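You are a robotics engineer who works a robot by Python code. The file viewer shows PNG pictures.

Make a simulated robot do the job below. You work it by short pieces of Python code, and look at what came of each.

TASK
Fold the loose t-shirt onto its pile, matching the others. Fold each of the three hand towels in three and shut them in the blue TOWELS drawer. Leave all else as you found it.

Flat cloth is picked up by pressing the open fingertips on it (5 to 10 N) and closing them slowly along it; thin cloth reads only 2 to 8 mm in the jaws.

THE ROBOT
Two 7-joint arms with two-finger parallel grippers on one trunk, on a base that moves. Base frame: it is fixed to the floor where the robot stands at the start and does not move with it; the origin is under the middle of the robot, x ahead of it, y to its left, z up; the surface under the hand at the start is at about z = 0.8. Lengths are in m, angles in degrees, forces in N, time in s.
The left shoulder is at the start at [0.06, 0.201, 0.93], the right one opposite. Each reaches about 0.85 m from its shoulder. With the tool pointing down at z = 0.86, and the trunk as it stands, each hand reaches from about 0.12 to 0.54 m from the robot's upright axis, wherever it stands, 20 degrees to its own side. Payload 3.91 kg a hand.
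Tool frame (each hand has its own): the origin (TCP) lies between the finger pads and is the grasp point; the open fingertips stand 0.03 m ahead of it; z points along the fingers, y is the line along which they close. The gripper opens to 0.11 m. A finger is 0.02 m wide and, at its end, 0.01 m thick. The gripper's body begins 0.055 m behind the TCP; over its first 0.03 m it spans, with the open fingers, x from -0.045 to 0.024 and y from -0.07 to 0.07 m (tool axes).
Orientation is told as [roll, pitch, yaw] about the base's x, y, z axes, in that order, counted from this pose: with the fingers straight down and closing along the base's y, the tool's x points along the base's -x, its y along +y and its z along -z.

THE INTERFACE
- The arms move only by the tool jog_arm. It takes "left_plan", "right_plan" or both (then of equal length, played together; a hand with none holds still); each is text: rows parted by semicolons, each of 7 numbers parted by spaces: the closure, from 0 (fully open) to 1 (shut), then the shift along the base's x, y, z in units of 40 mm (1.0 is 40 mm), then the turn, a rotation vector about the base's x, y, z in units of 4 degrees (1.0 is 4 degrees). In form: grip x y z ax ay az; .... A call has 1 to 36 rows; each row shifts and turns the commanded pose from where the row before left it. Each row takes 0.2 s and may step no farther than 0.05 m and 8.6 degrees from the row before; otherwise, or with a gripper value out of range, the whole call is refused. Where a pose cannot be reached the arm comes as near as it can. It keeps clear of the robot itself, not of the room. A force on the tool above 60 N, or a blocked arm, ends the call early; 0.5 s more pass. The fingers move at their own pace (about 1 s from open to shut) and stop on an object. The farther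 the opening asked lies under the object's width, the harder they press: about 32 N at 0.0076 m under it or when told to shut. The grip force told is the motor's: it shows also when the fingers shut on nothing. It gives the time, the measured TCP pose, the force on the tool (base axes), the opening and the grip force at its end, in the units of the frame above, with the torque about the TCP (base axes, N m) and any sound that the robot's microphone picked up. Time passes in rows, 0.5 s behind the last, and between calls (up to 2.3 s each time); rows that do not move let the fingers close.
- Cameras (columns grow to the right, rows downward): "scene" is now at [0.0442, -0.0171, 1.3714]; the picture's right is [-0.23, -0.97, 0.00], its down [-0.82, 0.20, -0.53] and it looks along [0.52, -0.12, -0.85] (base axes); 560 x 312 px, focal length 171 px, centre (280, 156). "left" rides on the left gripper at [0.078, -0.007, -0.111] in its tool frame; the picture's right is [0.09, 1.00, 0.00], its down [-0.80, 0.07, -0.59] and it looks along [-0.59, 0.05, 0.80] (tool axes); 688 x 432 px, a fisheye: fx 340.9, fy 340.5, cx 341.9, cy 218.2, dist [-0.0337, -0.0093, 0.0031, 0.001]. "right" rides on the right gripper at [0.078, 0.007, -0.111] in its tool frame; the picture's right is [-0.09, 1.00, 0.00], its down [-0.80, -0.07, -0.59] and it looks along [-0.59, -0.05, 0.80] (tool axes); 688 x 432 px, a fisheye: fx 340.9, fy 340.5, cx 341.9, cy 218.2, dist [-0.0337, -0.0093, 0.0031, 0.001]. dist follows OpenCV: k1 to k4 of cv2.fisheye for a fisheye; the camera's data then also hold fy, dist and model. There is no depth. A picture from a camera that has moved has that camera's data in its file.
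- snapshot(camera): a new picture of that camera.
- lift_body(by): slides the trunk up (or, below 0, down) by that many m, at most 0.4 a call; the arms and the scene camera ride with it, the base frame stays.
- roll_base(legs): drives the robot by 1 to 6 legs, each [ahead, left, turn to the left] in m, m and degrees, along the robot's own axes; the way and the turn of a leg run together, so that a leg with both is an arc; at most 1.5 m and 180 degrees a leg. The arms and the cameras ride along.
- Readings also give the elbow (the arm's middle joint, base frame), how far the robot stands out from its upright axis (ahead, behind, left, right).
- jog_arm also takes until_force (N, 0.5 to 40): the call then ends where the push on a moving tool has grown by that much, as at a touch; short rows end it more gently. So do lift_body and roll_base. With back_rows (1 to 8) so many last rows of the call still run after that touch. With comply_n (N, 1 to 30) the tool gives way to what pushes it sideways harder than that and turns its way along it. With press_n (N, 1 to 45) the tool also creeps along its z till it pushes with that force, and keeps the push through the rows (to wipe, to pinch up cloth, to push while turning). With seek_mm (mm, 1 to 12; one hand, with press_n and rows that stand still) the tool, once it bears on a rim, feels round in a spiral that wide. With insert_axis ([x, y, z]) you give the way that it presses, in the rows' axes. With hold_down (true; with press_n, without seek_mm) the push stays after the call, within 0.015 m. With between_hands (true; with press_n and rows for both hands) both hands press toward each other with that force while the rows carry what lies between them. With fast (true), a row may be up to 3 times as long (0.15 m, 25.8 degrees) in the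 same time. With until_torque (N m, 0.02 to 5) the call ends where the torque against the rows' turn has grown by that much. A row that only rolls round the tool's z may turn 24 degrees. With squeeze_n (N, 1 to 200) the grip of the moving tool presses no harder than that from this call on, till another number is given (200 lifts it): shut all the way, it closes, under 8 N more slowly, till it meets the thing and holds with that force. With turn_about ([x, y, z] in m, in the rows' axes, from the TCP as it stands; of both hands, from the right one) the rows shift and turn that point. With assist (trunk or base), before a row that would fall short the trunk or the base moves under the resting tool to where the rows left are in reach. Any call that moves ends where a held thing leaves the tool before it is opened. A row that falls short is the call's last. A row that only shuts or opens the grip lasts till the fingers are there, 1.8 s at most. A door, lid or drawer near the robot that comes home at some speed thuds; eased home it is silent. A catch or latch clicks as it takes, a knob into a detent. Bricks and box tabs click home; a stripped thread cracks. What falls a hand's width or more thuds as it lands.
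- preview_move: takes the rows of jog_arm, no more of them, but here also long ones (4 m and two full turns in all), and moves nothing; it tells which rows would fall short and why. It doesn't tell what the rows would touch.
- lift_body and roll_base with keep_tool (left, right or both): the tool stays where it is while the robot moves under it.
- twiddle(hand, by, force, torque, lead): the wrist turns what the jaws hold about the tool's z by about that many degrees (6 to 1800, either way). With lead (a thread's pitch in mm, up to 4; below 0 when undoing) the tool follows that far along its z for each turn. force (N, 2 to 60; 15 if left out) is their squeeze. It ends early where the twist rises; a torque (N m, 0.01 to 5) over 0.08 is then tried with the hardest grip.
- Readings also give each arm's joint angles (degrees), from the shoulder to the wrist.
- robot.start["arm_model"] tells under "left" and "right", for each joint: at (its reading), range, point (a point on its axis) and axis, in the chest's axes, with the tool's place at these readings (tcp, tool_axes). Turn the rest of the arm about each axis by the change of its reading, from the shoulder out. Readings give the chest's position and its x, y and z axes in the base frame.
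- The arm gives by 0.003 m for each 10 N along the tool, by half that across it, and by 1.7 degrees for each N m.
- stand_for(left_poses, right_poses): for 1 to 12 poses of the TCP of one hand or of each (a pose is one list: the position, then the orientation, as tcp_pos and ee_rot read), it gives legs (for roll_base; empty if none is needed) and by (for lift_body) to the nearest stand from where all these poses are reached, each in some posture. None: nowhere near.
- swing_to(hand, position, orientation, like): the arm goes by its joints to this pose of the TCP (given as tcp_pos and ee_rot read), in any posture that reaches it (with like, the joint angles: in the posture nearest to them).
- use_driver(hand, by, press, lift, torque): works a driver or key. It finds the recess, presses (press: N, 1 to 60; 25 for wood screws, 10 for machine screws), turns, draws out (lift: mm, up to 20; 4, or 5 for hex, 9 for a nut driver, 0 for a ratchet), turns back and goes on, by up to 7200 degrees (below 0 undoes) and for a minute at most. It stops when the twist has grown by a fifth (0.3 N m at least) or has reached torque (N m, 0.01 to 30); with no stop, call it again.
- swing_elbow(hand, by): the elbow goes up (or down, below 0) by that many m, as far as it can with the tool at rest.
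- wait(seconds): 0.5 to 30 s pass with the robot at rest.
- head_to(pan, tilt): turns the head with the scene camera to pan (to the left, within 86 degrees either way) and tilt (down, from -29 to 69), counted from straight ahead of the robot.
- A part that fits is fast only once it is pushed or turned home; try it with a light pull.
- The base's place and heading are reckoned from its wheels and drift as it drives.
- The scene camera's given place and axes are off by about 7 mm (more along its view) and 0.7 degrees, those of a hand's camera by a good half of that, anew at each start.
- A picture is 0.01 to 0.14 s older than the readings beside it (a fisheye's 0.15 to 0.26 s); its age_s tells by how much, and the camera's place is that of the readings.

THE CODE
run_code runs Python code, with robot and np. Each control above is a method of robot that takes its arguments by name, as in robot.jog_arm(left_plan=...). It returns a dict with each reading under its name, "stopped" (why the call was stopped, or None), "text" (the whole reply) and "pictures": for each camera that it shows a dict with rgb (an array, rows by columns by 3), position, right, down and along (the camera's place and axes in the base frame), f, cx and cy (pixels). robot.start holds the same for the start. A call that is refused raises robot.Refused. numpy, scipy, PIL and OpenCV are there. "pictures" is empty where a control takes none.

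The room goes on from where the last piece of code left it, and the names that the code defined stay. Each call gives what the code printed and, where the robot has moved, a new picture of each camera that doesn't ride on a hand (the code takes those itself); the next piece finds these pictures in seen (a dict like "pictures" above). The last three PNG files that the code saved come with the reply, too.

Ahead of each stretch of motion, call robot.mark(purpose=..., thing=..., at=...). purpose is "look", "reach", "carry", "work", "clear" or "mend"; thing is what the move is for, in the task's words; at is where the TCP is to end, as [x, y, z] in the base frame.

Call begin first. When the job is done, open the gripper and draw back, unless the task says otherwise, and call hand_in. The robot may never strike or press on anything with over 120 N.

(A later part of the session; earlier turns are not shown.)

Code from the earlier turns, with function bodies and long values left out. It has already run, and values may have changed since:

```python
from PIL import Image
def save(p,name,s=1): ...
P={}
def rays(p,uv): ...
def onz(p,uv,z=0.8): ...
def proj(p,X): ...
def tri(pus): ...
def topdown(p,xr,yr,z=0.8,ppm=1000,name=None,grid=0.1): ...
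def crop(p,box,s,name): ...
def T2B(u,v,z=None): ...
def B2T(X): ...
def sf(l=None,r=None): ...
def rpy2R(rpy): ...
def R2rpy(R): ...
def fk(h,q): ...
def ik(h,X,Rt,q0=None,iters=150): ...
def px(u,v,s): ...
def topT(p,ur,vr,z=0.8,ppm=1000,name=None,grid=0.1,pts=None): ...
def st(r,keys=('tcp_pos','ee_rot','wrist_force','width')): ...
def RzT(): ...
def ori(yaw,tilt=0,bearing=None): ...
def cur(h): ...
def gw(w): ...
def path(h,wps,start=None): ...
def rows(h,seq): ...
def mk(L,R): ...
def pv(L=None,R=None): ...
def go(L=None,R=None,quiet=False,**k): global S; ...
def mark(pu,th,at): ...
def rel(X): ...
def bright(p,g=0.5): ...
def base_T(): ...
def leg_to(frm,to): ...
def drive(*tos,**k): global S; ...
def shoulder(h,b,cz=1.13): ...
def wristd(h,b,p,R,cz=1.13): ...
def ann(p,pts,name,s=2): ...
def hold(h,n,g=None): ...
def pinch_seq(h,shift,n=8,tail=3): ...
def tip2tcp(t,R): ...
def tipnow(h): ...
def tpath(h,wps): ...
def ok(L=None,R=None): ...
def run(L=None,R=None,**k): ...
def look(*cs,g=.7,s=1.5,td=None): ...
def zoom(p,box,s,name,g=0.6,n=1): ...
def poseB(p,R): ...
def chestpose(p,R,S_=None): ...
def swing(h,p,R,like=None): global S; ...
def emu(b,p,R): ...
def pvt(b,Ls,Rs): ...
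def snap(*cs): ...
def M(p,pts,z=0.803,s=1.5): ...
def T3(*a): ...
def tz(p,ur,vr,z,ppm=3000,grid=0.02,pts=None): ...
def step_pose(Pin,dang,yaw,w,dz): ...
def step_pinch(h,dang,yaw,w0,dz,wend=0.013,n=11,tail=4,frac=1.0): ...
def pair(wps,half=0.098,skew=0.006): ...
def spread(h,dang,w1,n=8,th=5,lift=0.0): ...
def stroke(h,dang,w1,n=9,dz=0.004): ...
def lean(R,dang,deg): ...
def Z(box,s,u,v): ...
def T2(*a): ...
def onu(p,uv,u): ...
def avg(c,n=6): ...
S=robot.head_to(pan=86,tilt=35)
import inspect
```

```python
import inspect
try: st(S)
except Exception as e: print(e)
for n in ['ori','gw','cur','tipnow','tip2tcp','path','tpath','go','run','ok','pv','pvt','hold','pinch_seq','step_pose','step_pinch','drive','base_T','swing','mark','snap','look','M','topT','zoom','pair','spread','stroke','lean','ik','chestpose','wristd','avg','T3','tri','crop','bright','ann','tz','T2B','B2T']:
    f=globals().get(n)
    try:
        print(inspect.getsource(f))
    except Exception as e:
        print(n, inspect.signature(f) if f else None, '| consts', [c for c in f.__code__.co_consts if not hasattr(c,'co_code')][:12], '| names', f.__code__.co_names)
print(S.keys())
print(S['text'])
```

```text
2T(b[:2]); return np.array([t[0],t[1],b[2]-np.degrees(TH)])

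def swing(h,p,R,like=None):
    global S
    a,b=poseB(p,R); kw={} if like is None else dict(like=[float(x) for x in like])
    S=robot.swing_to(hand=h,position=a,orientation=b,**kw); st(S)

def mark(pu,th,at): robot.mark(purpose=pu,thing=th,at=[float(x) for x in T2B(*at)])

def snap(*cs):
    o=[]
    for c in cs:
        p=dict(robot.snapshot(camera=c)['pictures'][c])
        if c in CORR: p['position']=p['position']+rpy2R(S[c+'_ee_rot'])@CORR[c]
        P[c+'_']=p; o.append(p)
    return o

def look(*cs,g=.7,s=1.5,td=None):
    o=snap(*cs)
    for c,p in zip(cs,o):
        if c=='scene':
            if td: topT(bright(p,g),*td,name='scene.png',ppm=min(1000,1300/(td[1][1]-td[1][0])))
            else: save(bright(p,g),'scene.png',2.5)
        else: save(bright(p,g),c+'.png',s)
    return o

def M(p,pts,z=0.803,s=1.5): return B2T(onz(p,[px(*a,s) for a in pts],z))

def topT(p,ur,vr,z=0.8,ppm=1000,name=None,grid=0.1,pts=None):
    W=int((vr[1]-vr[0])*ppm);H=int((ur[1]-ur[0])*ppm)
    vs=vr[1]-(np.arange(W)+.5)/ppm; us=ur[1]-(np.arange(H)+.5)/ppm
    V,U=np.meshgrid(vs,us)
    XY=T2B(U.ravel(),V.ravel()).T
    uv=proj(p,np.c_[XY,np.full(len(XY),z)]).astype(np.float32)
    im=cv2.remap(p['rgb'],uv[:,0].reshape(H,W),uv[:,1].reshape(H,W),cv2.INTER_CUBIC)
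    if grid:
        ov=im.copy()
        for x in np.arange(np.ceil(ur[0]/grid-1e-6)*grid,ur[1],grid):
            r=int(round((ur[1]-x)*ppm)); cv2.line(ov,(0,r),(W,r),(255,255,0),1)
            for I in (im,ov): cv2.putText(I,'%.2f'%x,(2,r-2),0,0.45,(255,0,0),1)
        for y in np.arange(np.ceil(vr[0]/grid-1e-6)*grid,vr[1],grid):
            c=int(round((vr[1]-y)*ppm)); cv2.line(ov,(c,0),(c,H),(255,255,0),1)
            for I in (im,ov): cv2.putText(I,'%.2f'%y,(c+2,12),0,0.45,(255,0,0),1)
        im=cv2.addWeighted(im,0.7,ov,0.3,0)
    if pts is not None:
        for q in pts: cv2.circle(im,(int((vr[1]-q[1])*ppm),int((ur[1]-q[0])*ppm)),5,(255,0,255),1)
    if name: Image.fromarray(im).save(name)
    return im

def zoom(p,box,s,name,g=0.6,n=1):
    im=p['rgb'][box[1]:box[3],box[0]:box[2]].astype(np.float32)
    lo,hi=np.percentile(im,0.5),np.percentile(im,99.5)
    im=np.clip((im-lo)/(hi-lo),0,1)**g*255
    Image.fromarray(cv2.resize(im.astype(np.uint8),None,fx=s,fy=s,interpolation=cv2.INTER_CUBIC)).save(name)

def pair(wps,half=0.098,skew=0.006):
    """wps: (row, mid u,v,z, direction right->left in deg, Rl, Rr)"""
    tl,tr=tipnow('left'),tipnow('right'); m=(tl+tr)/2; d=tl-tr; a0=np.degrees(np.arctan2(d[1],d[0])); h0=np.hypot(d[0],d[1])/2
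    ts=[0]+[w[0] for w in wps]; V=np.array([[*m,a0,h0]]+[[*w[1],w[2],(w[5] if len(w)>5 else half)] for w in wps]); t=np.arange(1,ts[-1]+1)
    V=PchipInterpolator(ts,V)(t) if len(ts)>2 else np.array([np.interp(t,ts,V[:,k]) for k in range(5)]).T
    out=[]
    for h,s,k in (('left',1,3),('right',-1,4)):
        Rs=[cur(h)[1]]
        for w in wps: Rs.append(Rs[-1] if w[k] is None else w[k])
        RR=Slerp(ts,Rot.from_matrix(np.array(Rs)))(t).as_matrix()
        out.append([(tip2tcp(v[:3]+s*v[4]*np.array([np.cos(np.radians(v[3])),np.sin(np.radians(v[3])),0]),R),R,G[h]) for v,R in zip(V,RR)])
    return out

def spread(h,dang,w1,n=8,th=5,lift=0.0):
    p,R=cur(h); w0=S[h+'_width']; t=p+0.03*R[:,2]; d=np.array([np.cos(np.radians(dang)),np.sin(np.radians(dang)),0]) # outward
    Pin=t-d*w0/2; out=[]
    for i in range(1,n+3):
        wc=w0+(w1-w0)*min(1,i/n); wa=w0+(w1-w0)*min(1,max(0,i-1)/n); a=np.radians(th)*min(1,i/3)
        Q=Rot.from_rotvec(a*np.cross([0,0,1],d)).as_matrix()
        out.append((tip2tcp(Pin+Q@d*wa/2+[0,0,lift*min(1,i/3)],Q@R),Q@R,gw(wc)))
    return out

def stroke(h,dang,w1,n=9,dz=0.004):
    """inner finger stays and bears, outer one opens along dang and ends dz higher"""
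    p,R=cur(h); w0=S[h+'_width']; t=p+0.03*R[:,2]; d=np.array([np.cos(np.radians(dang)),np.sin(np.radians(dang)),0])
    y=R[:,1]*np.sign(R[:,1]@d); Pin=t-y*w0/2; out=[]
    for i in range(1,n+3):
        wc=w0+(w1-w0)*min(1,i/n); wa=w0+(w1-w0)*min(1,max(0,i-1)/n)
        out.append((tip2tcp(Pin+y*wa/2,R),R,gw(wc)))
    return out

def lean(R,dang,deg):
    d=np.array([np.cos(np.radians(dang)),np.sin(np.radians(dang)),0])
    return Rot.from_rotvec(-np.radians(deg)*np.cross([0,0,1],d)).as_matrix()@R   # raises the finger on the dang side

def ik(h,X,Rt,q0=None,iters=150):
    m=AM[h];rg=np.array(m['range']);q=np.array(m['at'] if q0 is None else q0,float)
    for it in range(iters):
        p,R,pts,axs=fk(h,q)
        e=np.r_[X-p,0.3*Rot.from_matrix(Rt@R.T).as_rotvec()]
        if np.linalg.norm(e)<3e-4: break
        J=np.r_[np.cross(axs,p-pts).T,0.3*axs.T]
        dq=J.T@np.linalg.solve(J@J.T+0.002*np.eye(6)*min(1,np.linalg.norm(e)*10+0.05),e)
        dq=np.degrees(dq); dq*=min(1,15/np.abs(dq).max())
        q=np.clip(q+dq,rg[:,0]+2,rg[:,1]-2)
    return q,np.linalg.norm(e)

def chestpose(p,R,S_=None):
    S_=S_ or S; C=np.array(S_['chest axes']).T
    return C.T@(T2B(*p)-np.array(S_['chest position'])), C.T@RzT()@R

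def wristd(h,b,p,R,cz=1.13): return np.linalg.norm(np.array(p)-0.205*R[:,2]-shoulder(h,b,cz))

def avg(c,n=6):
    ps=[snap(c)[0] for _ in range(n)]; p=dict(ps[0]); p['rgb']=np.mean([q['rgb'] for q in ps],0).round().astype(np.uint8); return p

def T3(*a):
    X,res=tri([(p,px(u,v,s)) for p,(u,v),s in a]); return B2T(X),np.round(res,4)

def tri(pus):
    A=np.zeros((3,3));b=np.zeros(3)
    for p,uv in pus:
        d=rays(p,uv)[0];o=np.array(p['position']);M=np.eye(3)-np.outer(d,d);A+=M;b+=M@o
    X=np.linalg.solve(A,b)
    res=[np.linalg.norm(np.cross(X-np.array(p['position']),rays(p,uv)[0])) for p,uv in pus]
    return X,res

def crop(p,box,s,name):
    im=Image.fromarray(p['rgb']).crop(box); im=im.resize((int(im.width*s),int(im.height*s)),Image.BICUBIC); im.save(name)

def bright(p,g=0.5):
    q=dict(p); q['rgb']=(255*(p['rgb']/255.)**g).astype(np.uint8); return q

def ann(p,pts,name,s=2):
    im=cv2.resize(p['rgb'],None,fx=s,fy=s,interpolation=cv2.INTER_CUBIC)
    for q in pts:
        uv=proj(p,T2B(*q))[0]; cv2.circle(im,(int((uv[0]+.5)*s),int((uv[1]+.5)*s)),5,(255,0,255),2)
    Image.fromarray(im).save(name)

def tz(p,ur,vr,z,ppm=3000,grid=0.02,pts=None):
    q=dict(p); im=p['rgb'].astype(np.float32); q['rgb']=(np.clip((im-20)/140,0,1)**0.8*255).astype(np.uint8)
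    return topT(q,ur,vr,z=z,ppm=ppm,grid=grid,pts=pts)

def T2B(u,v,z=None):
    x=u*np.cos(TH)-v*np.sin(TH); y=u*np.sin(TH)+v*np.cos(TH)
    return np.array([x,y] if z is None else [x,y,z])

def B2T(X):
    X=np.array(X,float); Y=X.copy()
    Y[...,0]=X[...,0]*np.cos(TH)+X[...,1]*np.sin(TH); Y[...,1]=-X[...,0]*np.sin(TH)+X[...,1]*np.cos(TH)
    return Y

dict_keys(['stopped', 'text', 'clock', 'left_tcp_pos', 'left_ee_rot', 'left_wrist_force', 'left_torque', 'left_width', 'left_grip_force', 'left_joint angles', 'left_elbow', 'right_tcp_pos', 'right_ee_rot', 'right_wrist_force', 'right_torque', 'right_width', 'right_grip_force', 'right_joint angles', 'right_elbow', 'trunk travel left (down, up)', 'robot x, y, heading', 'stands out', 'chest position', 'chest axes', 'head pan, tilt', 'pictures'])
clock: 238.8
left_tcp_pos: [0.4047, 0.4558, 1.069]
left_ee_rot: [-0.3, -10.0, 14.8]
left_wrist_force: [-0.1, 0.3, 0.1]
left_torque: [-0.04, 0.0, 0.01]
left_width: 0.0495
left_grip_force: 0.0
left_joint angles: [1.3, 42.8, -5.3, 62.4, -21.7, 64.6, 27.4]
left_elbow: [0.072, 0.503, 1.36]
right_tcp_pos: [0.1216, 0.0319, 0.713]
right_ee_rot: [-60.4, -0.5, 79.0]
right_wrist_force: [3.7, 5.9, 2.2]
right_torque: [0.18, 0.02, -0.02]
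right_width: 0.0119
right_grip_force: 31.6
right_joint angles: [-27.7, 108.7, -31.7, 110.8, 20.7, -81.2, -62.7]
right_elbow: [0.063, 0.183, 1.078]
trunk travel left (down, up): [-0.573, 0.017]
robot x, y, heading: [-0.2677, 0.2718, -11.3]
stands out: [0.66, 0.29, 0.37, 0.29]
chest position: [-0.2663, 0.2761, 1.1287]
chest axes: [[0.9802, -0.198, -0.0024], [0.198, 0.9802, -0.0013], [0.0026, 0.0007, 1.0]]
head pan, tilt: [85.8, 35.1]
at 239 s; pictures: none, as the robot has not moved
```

```python
save(bright(P['sR'],.7),'a.png',2.5)
save(bright(P['scene'],.7),'b.png',2.5)
save(bright(P['sL'],.7),'c.png',2.5)
for k in P: print(k, P[k]['rgb'].shape, np.round(B2T(P[k]['position']),3), np.round(B2T(P[k]['along']),2))
```

```text
scene (312, 560, 3) [ 0.047 -0.008  1.371] [ 0.53 -0.02 -0.85]
left (432, 688, 3) [0.367 0.241 1.049] [ 0.57  0.17 -0.81]
right (432, 688, 3) [ 0.432 -0.142  0.991] [ 0.59  0.07 -0.81]
s2 (312, 560, 3) [0.035 0.059 1.394] [ 0.51  0.54 -0.67]
s3 (312, 560, 3) [ 0.033 -0.073  1.394] [ 0.49 -0.56 -0.67]
scene4 (312, 560, 3) [0.174 0.169 1.582] [ 0.63  0.11 -0.77]
left4 (432, 688, 3) [0.528 0.318 1.249] [ 0.59  0.05 -0.81]
right4 (432, 688, 3) [ 0.515 -0.07   1.191] [ 0.59 -0.05 -0.81]
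left_ (432, 688, 3) [0.222 0.481 1.165] [ 0.63  0.36 -0.69]
right_ (432, 688, 3) [ 0.331 -0.029  0.76 ] [ 0.72  0.59 -0.35]
scene_ (312, 560, 3) [-0.337  0.314  1.604] [ 0.06  0.82 -0.58]
left5 (432, 688, 3) [0.523 0.628 1.192] [ 0.05 -0.59 -0.81]
right5 (432, 688, 3) [ 0.633 -0.038  1.112] [ 0.05  0.6  -0.8 ]
left6 (432, 688, 3) [0.541 0.651 1.012] [ 0.05 -0.59 -0.8 ]
right6 (432, 688, 3) [ 0.66  -0.001  1.012] [ 0.06  0.59 -0.81]
leftA (432, 688, 3) [0.699 0.612 1.126] [ 0.72 -0.07 -0.69]
rightA (432, 688, 3) [0.839 0.045 1.142] [ 0.16  0.57 -0.8 ]
leftB (432, 688, 3) [0.912 0.099 1.101] [ 0.54 -0.25 -0.8 ]
rightB (432, 688, 3) [0.724 0.109 1.102] [ 0.49 -0.33 -0.81]
sceneB (312, 560, 3) [0.511 0.224 1.57 ] [ 0.49 -0.19 -0.85]
leftC (432, 688, 3) [0.741 0.84  1.171] [ 0.38  0.64 -0.66]
rightC (432, 688, 3) [0.839 0.515 1.126] [ 0.4   0.73 -0.55]
rD0 (432, 688, 3) [0.072 0.189 1.126] [ 0.74  0.38 -0.55]
lD0 (432, 688, 3) [0.222 0.481 1.165] [ 0.63  0.36 -0.69]
rD1 (432, 688, 3) [ 0.257 -0.032  0.807] [ 0.72  0.59 -0.36]
sR (312, 560, 3) [-0.337  0.119  1.627] [ 0.06 -0.93 -0.37]
sL (312, 560, 3) [-0.337  0.314  1.604] [ 0.06  0.82 -0.58]
at 239 s; pictures: a.png, b.png, c.png
```

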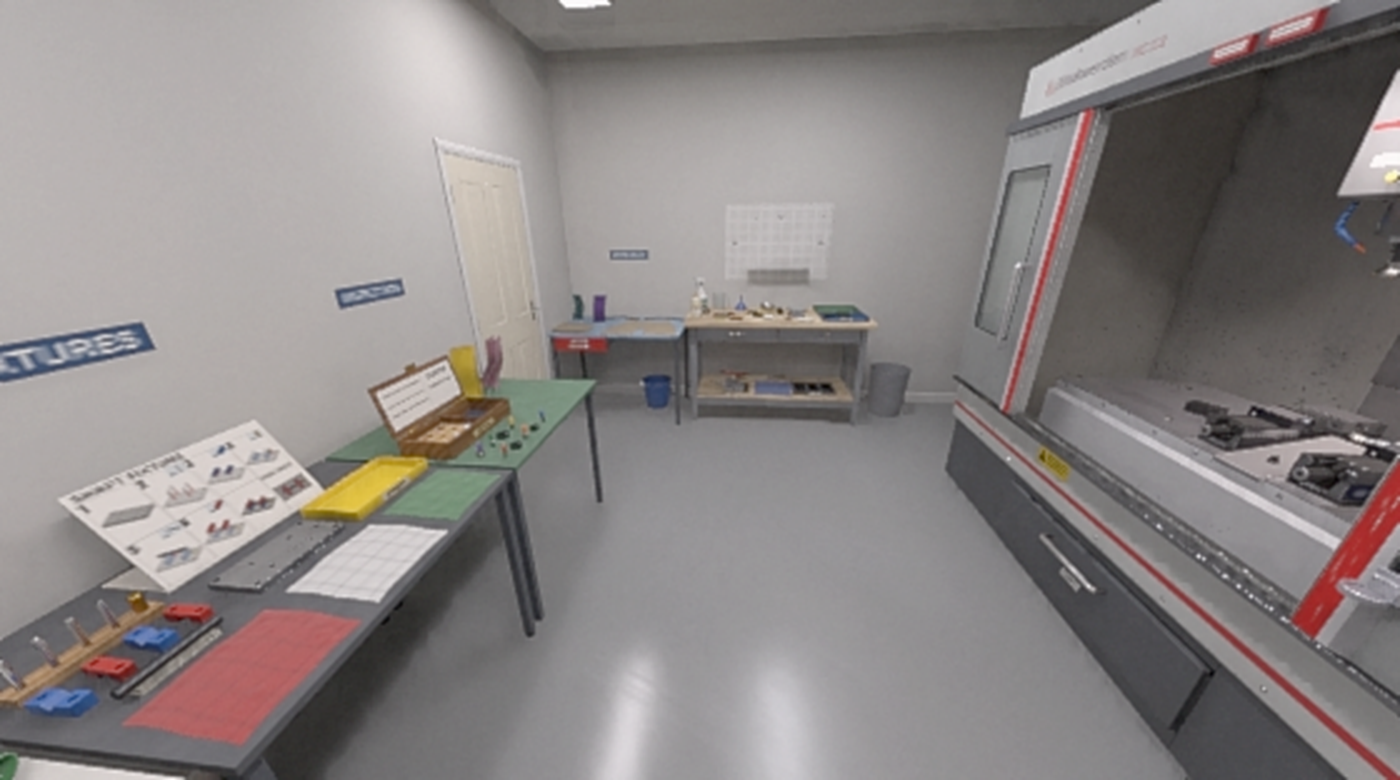

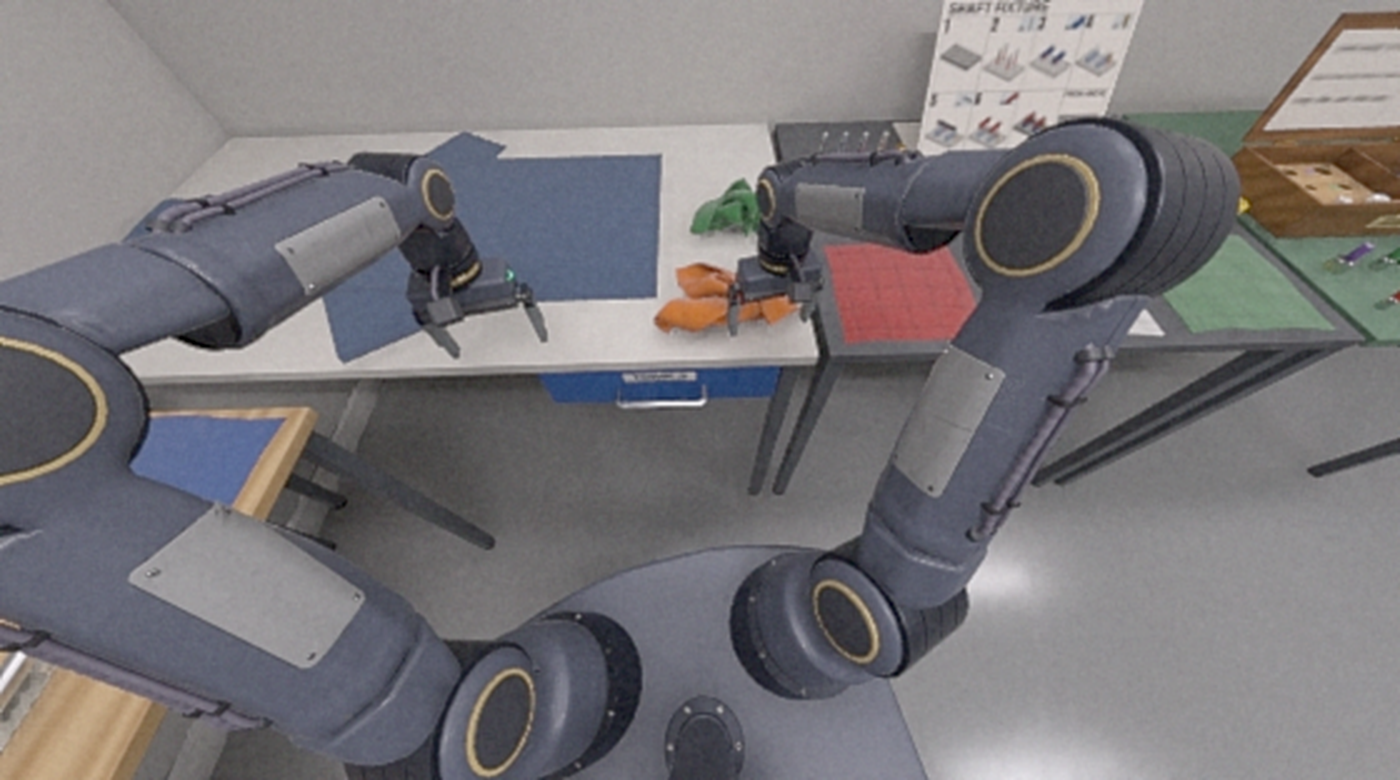

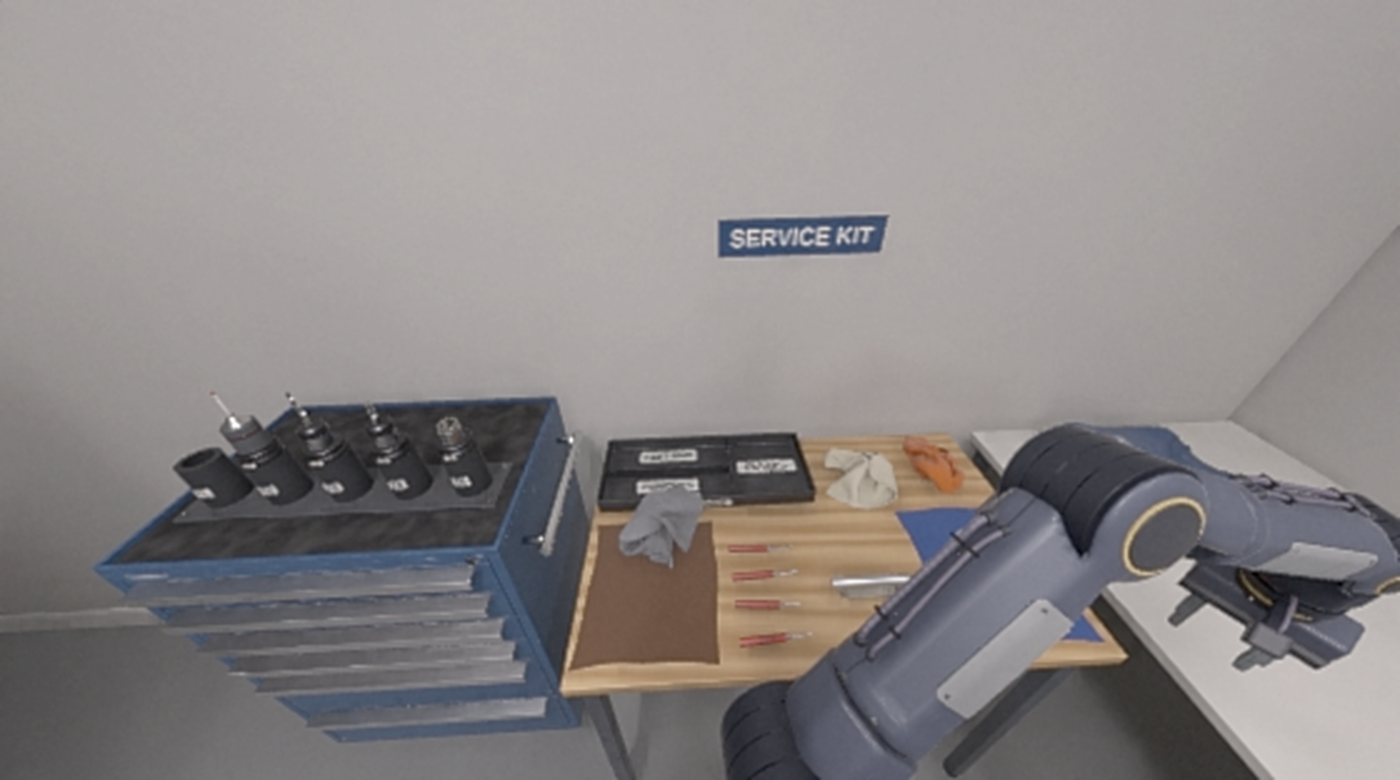

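```python
pl=avg('left',4); pr=avg('right',4)
save(bright(pl,.7),'left.png',1.5); save(bright(pr,.7),'right.png',1.5)
topT(bright(P['sR'],.7),(0.35,1.15),(-1.3,-0.1),z=0.8,ppm=1000,name='scene.png')
```

```text
at 239 s; pictures: left.png, right.png, scene.png
```

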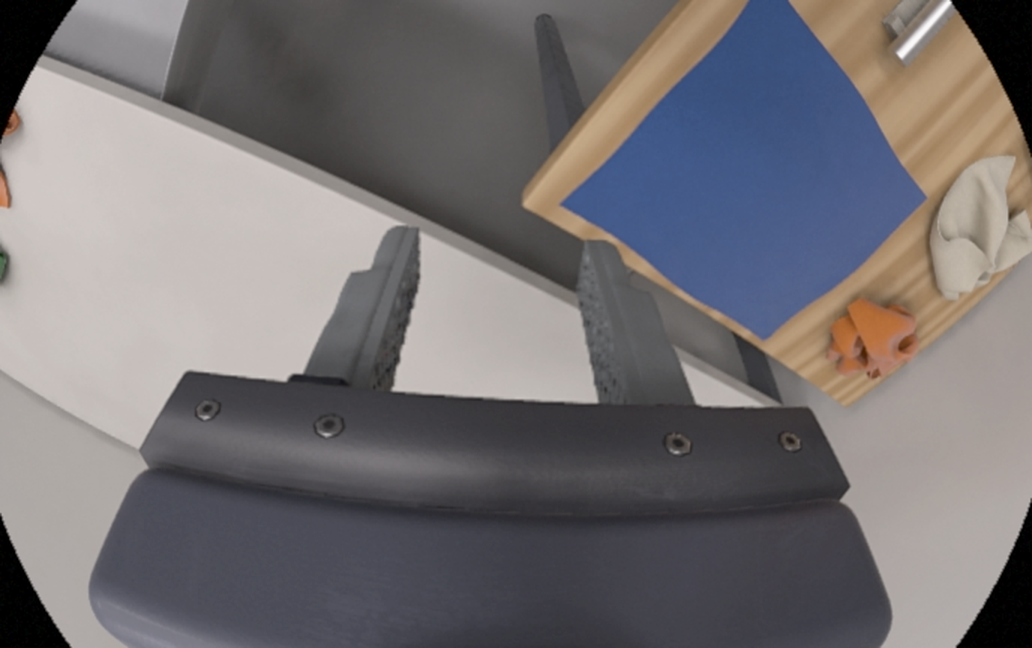

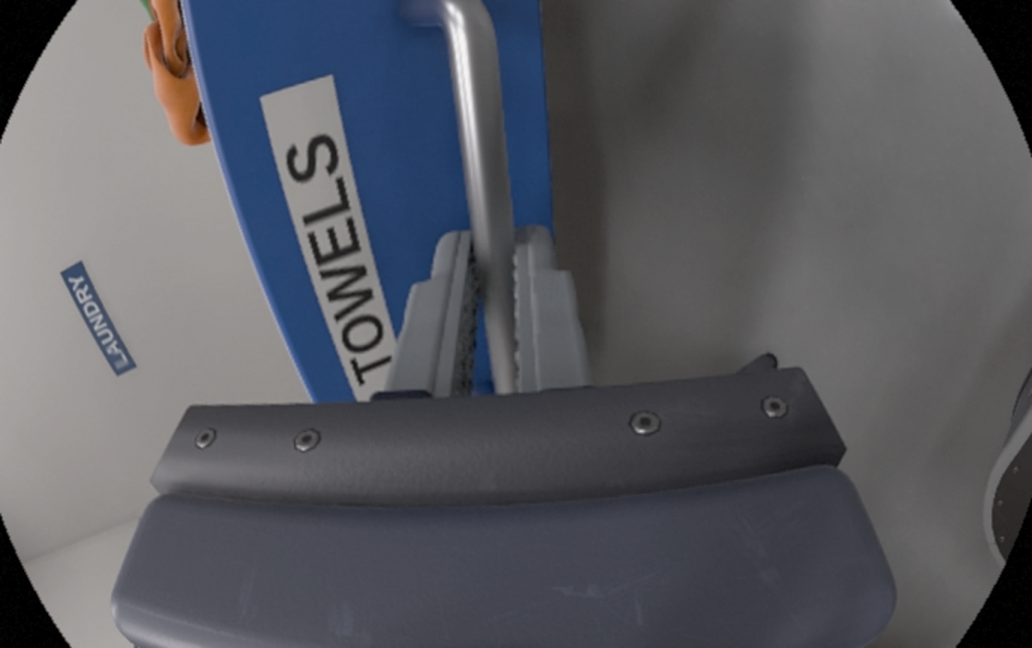

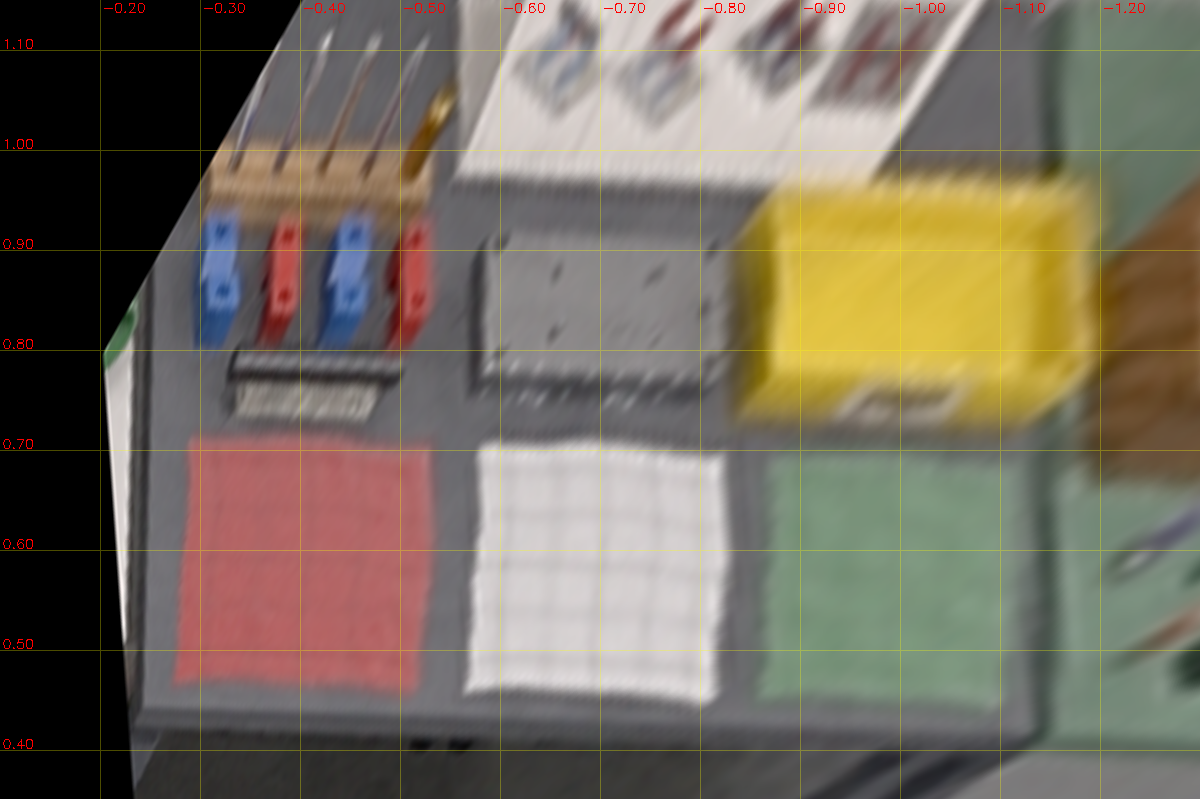

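```python
b=base_T(); print(b)
oL=ori(-90); oR=ori(90)
tR=tipnow('right'); zR=cur('right')[1][:,2]
g32=gw(0.032)
Rr=tpath('right',[(3,tR,None,gw(0.036)),(4,tR,None,gw(0.036)),(7,tR-0.055*zR,None,gw(0.036)),(14,(b[0]+0.385,b[1]-0.125,0.87),ori(90,28,0),g32),(19,(b[0]+0.41,b[1]-0.095,0.94),oR,g32)])
Ll=tpath('left',[(19,(b[0]+0.41,b[1]+0.095,0.94),oL,g32)])
pv(Ll,Rr)
for bu in (0.13,0.16):
    bb=(bu,-0.41,0)
    def both(lst): 
        return pvt(bb,[((u,-0.41+h,z),ori(-90,t,0) if y else ori(0,t,0)) for u,z,t,y,h in lst],[((u,-0.41-h,z),ori(90,t,0) if y else ori(0,t,0)) for u,z,t,y,h in lst])
    print(bu,both([(0.515,0.802,0,1,.085),(0.585,0.86,-15,1,.085),(0.64,0.81,-35,1,.085),(0.70,0.87,-10,1,.085),(0.74,0.802,0,1,.085),(0.67,0.86,15,1,.085),(0.61,0.815,35,1,.085),(0.6,0.9,10,1,.11),(0.625,0.81,0,0,.11),(0.625,0.81,0,0,.1)]))
```

```text
[-0.3156  0.2144 -0.05  ]
PREVIEW right hand would fall short: row 8, 9, 10, 11, 12, 13, 14, 15, 16, 17 (row 8: the arm would meet the robot's body; short by 0.017 m and 5.0 degrees; another posture of the arm reaches the last pose; with assist the robot looks for a place from which the rows are in reach)
0.13 every row is in reach
0.16 every row is in reach
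at 239 s; pictures: scene
```

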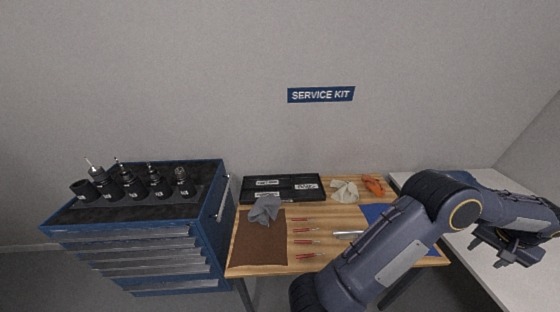

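```python
def tryR(w):
    Rr=tpath('right',w); o=robot.preview_move(**mk(None,Rr)); print(o['text'][:260]); return Rr
g36=gw(0.036)
print(tR)
for mid,Rm in [((0.105,0.03,0.84),ori(90,30,0)),((0.105,0.0,0.84),ori(90,35,0)),((0.11,0.06,0.84),ori(90,25,0)),((0.10,0.05,0.82),ori(90,10,0))]:
    tryR([(3,tR,None,g36),(4,tR,None,g36),(7,tR-0.04*zR,None,g36),(14,mid,Rm,g32),(20,(b[0]+0.43,b[1]-0.095,0.94),oR,g32)])
```

```text
[0.1391 0.0553 0.6982]
every row is in reach
every row is in reach
every row is in reach
every row is in reach
at 239 s; pictures: scene
```

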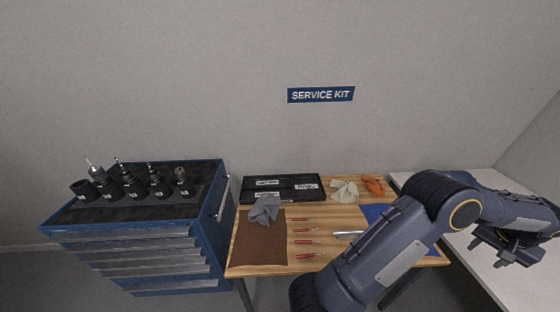

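```python
Rr=tpath('right',[(3,tR,None,g36),(4,tR,None,g36),(7,tR-0.042*zR,None,g36),(14,(0.103,0.07,0.84),ori(90,25,0),g32),(20,(b[0]+0.42,b[1]-0.095,0.94),oR,g32)])
Ll=tpath('left',[(20,(b[0]+0.42,b[1]+0.095,0.94),oL,g32)])
mark('clear','TOWELS drawer handle',(b[0]+0.42,b[1]-0.095,0.97))
run(Ll,Rr)
mark('look','hand towels',(b[0]+0.42,b[1]-0.095,0.97))
S=robot.head_to(pan=0,tilt=58); st(S)
o=look('left','right','scene')
P['lD2'],P['rD2'],P['sD2']=o
```

```text
t 244.8 stopped None base [-0.2677, 0.2718, -11.3] T [-0.3156  0.2144] chest z 1.1287
  left T [0.1047 0.3085 0.9703] rpyT [  0.1  -0.2 -90. ] F [0.2, 0.3, -0.1] w 0.0335 gf 0.2 q [-5.0, 38.9, 17.0, 108.9, -41.2, 48.4, -38.8]
  right T [0.1037 0.1169 0.9686] rpyT [ 0.1  0.5 90.4] F [0.3, 0.1, 0.6] w 0.0328 gf 0.1 q [-32.7, 39.1, -19.6, 109.2, -11.6, 39.9, -64.7]
  >> ["left joints allow a turn about the tool's z of: [150.0, -300.0]", "right joints allow a turn about the tool's z of: [300.0, -140.0]"]
t 246.8 stopped None base [-0.2677, 0.2718, -11.3] T [-0.3156  0.2144] chest z 1.1287
  left T [0.1046 0.3084 0.9703] rpyT [  0.1  -0.1 -90. ] F [0.1, 0.5, 0.0] w 0.0335 gf 0.1 q [-5.0, 38.9, 17.0, 108.9, -41.2, 48.4, -38.8]
  right T [0.1038 0.1168 0.9687] rpyT [ 0.1  0.5 90.4] F [0.1, 0.1, 0.5] w 0.0328 gf 0.0 q [-32.7, 39.1, -19.6, 109.2, -11.6, 39.9, -64.7]
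at 247 s; pictures: scene, left.png, right.png, scene.png
```

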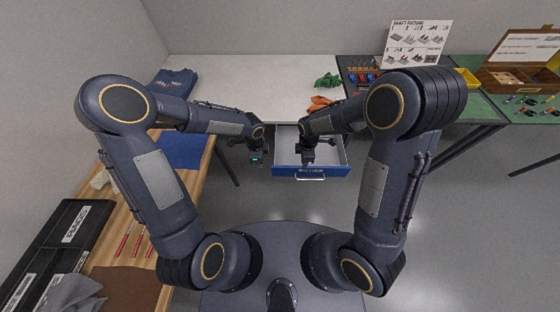

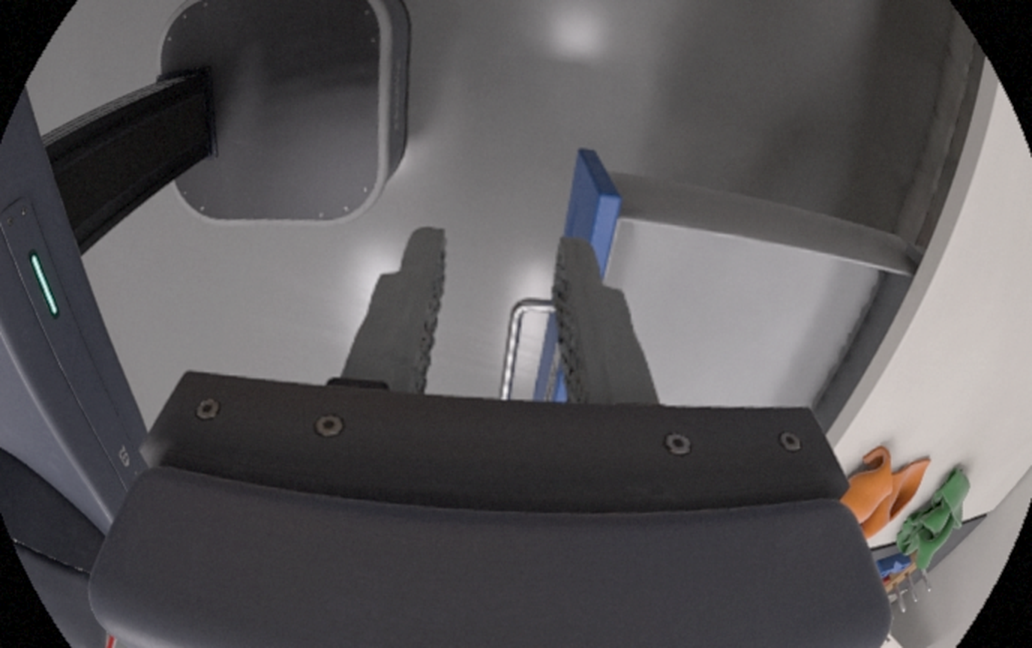

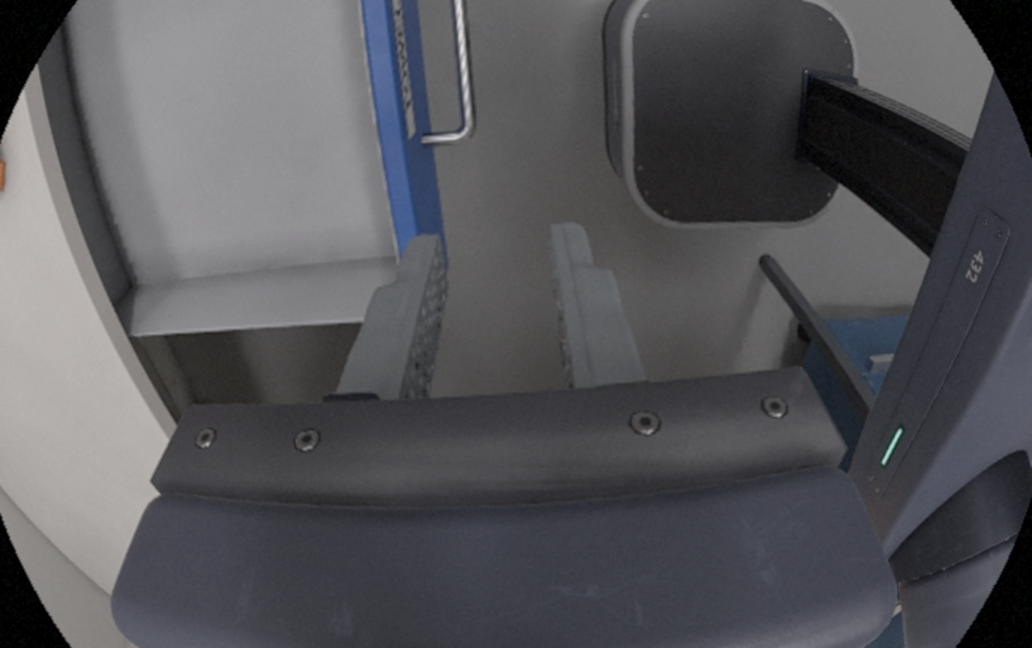

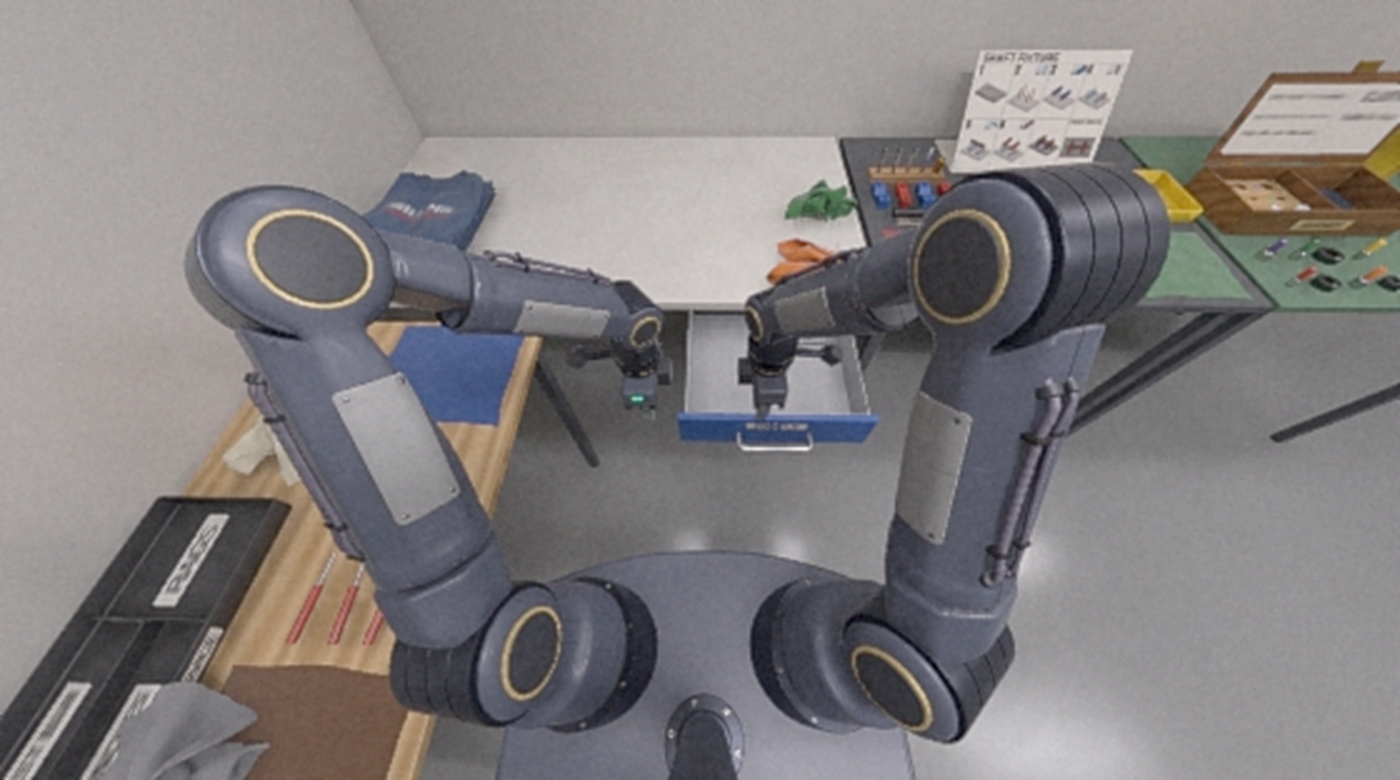

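```python
def vz(pa,a,pb,b_,s=1.5):
    # intersect two lines along u seen in two pictures -> (v,z)
    out=[]
    oa=B2T(pa['position']); ob=B2T(pb['position'])
    da=B2T(rays(pa,px(*a,s))[0]); db=B2T(rays(pb,px(*b_,s))[0])
    t=np.linalg.solve(np.array([[da[1],-db[1]],[da[2],-db[2]]]),(ob-oa)[1:])
    return oa+t[0]*da, ob+t[1]*db
l,r=P['lD2'],P['rD2']
print('left wall top',vz(l,(700,226),r,(300,326)))
print('left wall top',vz(l,(850,259),r,(160,333)))
for z in (0.66,0.67):
    print(z,'floor corners',M(r,[(136,287),(396,257),(75,90),(375,100)],z), M(l,[(878,283),(820,390)],z))
print('front top',M(r,[(362,5),(398,245),(385,5),(416,235)],0.767))
print('bar',M(r,[(468,100),(425,139)],0.704))
print('table edge',M(r,[(131,345),(42,100)],0.77),M(r,[(100,320),(22,110)],0.8))
```

```text
left wall top (array([0.2483, 0.2544, 0.7649]), array([0.285 , 0.2544, 0.7649]))
left wall top (array([0.3976, 0.2488, 0.7652]), array([0.4456, 0.2488, 0.7652]))
0.66 floor corners [[ 0.5677  0.248   0.66  ]
 [ 0.2218  0.2545  0.66  ]
 [ 0.5633 -0.0092  0.66  ]
 [ 0.2135  0.1025  0.66  ]] [[0.5588 0.1792 0.66  ]
 [0.5516 0.0066 0.66  ]]
0.67 floor corners [[ 0.5565  0.2431  0.67  ]
 [ 0.2187  0.2494  0.67  ]
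 [ 0.5521 -0.008   0.67  ]
 [ 0.2106  0.1011  0.67  ]] [[0.5479 0.1841 0.67  ]
 [0.5409 0.0157 0.67  ]]
front top [[0.1822 0.023  0.767 ]
 [0.1858 0.1911 0.767 ]
 [0.168  0.0261 0.767 ]
 [0.1717 0.1848 0.767 ]]
bar [[0.1313 0.1061 0.704 ]
 [0.1673 0.1329 0.704 ]]
table edge [[ 0.4928  0.2566  0.77  ]
 [ 0.4918 -0.0057  0.77  ]] [[ 0.482   0.2055  0.8   ]
 [ 0.4873 -0.0047  0.8   ]]
at 247 s; pictures: none, as the robot has not moved
```

```python
mark('reach','red hand towel',(0.57,-0.505,0.97))
drive((0.15,-0.41,0))
pl=avg('left',4); pr=avg('right',4); P['lT0'],P['rT0']=pl,pr
save(bright(pl,.7),'left.png',1.5); save(bright(pr,.7),'right.png',1.5)
a=topT(bright(pl,.7),(0.42,0.9),(-0.62,-0.18),z=0.803,ppm=1500,grid=0.05); b_=topT(bright(pr,.7),(0.42,0.9),(-0.62,-0.18),z=0.803,ppm=1500,grid=0.05)
Image.fromarray(np.hstack([a,b_])).save('top.png')
```

```text
t 251.4 stopped None base [0.0453, -0.4677, -13.0] T [ 0.1357 -0.4499] chest z 1.1287
  left T [ 0.5586 -0.3706  0.9702] rpyT [  0.1  -0.1 -91.6] F [-0.3, 0.4, -0.2] w 0.0335 gf 0.2 q [-5.0, 38.9, 17.0, 108.9, -41.1, 48.4, -38.8]
  right T [ 0.5511 -0.562   0.9682] rpyT [ 0.1  0.5 88.6] F [0.2, 0.0, 0.6] w 0.0328 gf 0.0 q [-32.7, 39.1, -19.6, 109.3, -11.6, 39.8, -64.6]
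at 251 s; pictures: scene, left.png, right.png, top.png
```

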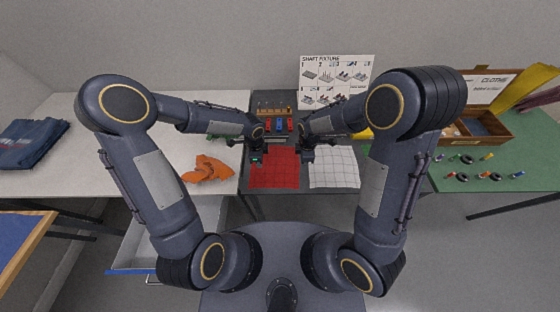

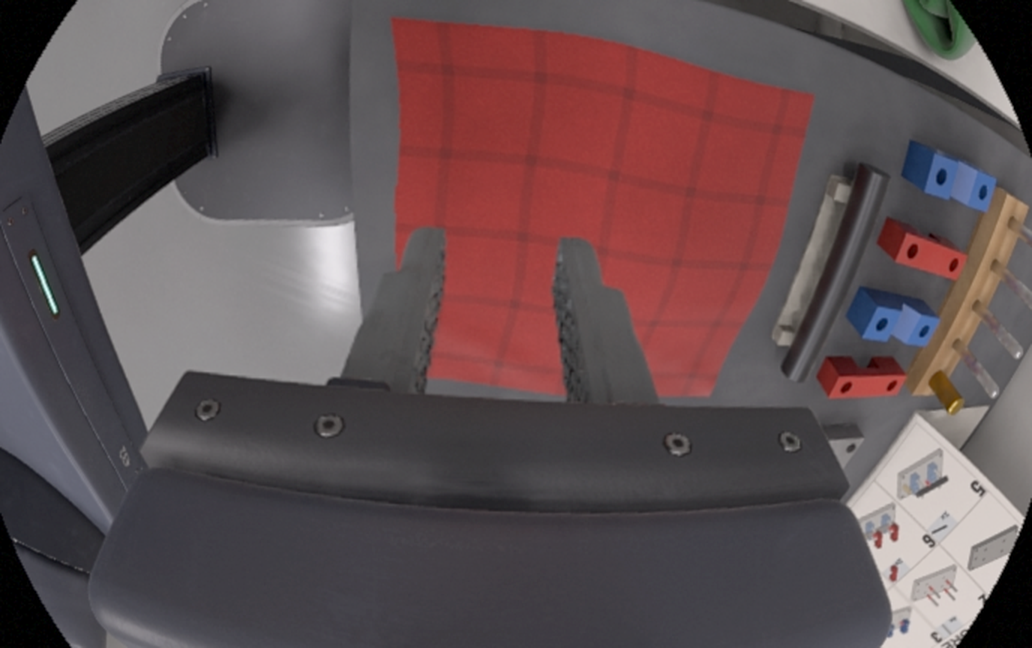

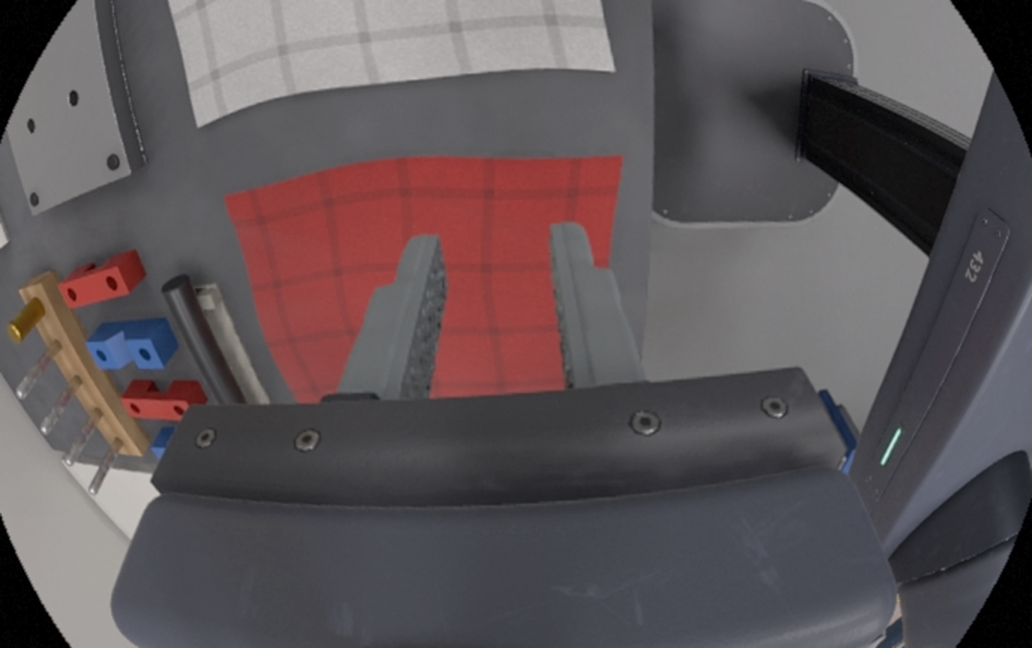

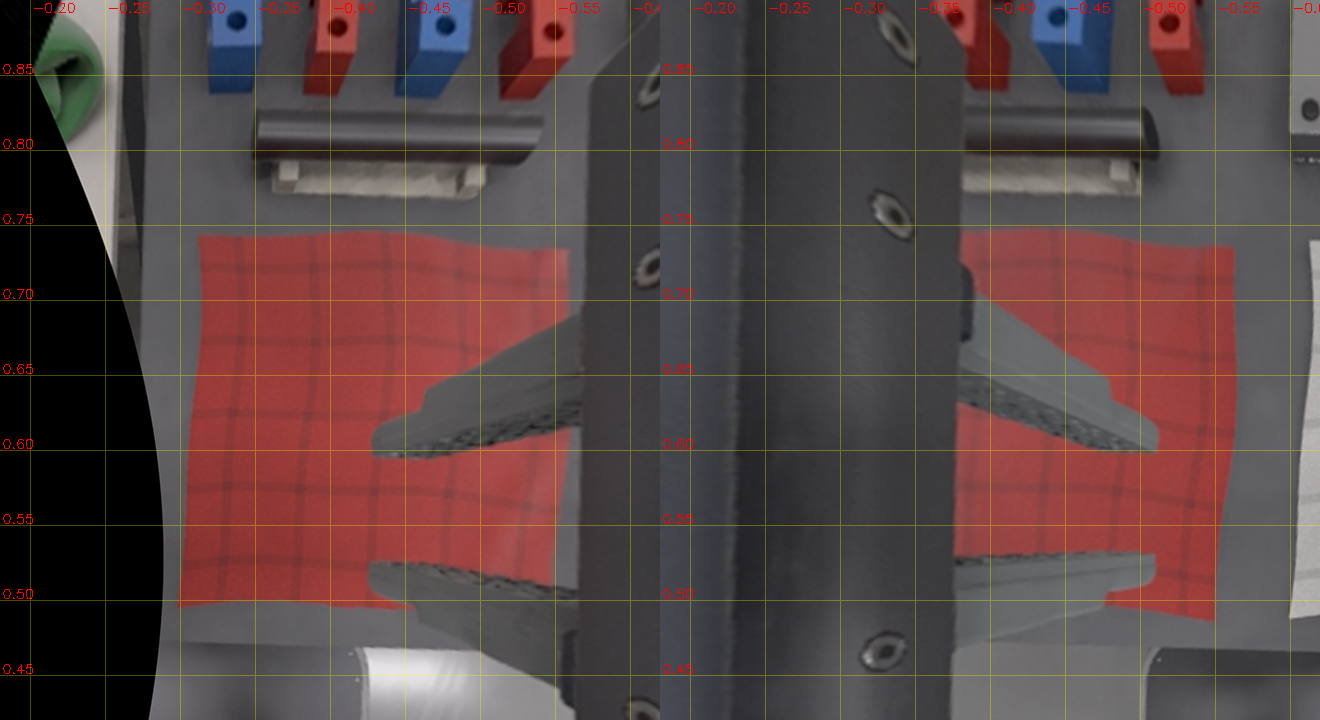

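```python
def dvec(a): return np.array([np.cos(np.radians(a)),np.sin(np.radians(a)),0.])
UP=np.array([0,0,1.])
def oH(h,ang,tilt=0): return ori(ang+(-90 if h=='left' else 90),tilt,ang)
print(M(pl,[(392,18),(400,100),(813,96),(800,160),(710,396)],0.801), M(pr,[(622,156),(613,230),(226,196),(240,250)],0.801))
ang=-2.5; d=dvec(ang)
E={'left':np.array([0.499,-0.340,0.80]),'right':np.array([0.4915,-0.510,0.80])}
w0=0.033
pp={h:tpath(h,[(8,E[h]+d*(w0/2+0.002)+UP*0.010,oH(h,ang),g32)]) for h in E}
mark('reach','red hand towel',E['right']+d*0.018+UP*0.033)
run(pp['left'],pp['right'])
pl,pr=look('left','right')
```

```text
[[ 0.4951 -0.2989  0.801 ]
 [ 0.4998 -0.347   0.801 ]
 [ 0.7438 -0.3135  0.801 ]
 [ 0.7449 -0.3575  0.801 ]
 [ 0.7357 -0.5605  0.801 ]] [[ 0.4856 -0.5488  0.801 ]
 [ 0.4923 -0.5015  0.801 ]
 [ 0.7346 -0.5618  0.801 ]
 [ 0.7385 -0.5215  0.801 ]]
t 253.4 stopped None base [0.0453, -0.4676, -13.0] T [ 0.1357 -0.4498] chest z 1.1287
  left T [ 0.5174 -0.34    0.8394] rpyT [ -0.1  -0.2 -92.6] F [-0.3, 0.3, -0.5] w 0.0335 gf 0.1 q [-7.7, 53.3, 0.6, 117.4, -59.9, 23.5, -24.3]
  right T [ 0.5093 -0.5099  0.8399] rpyT [-0.2  0.2 87.6] F [-0.1, 0.1, 0.3] w 0.0328 gf 0.0 q [-35.3, 60.3, -17.9, 112.9, -10.0, 16.7, -54.7]
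  >> ["left joints allow a turn about the tool's z of: [160.0, -300.0]", "right joints allow a turn about the tool's z of: [290.0, -170.0]"]
at 253 s; pictures: scene, left.png, right.png
```

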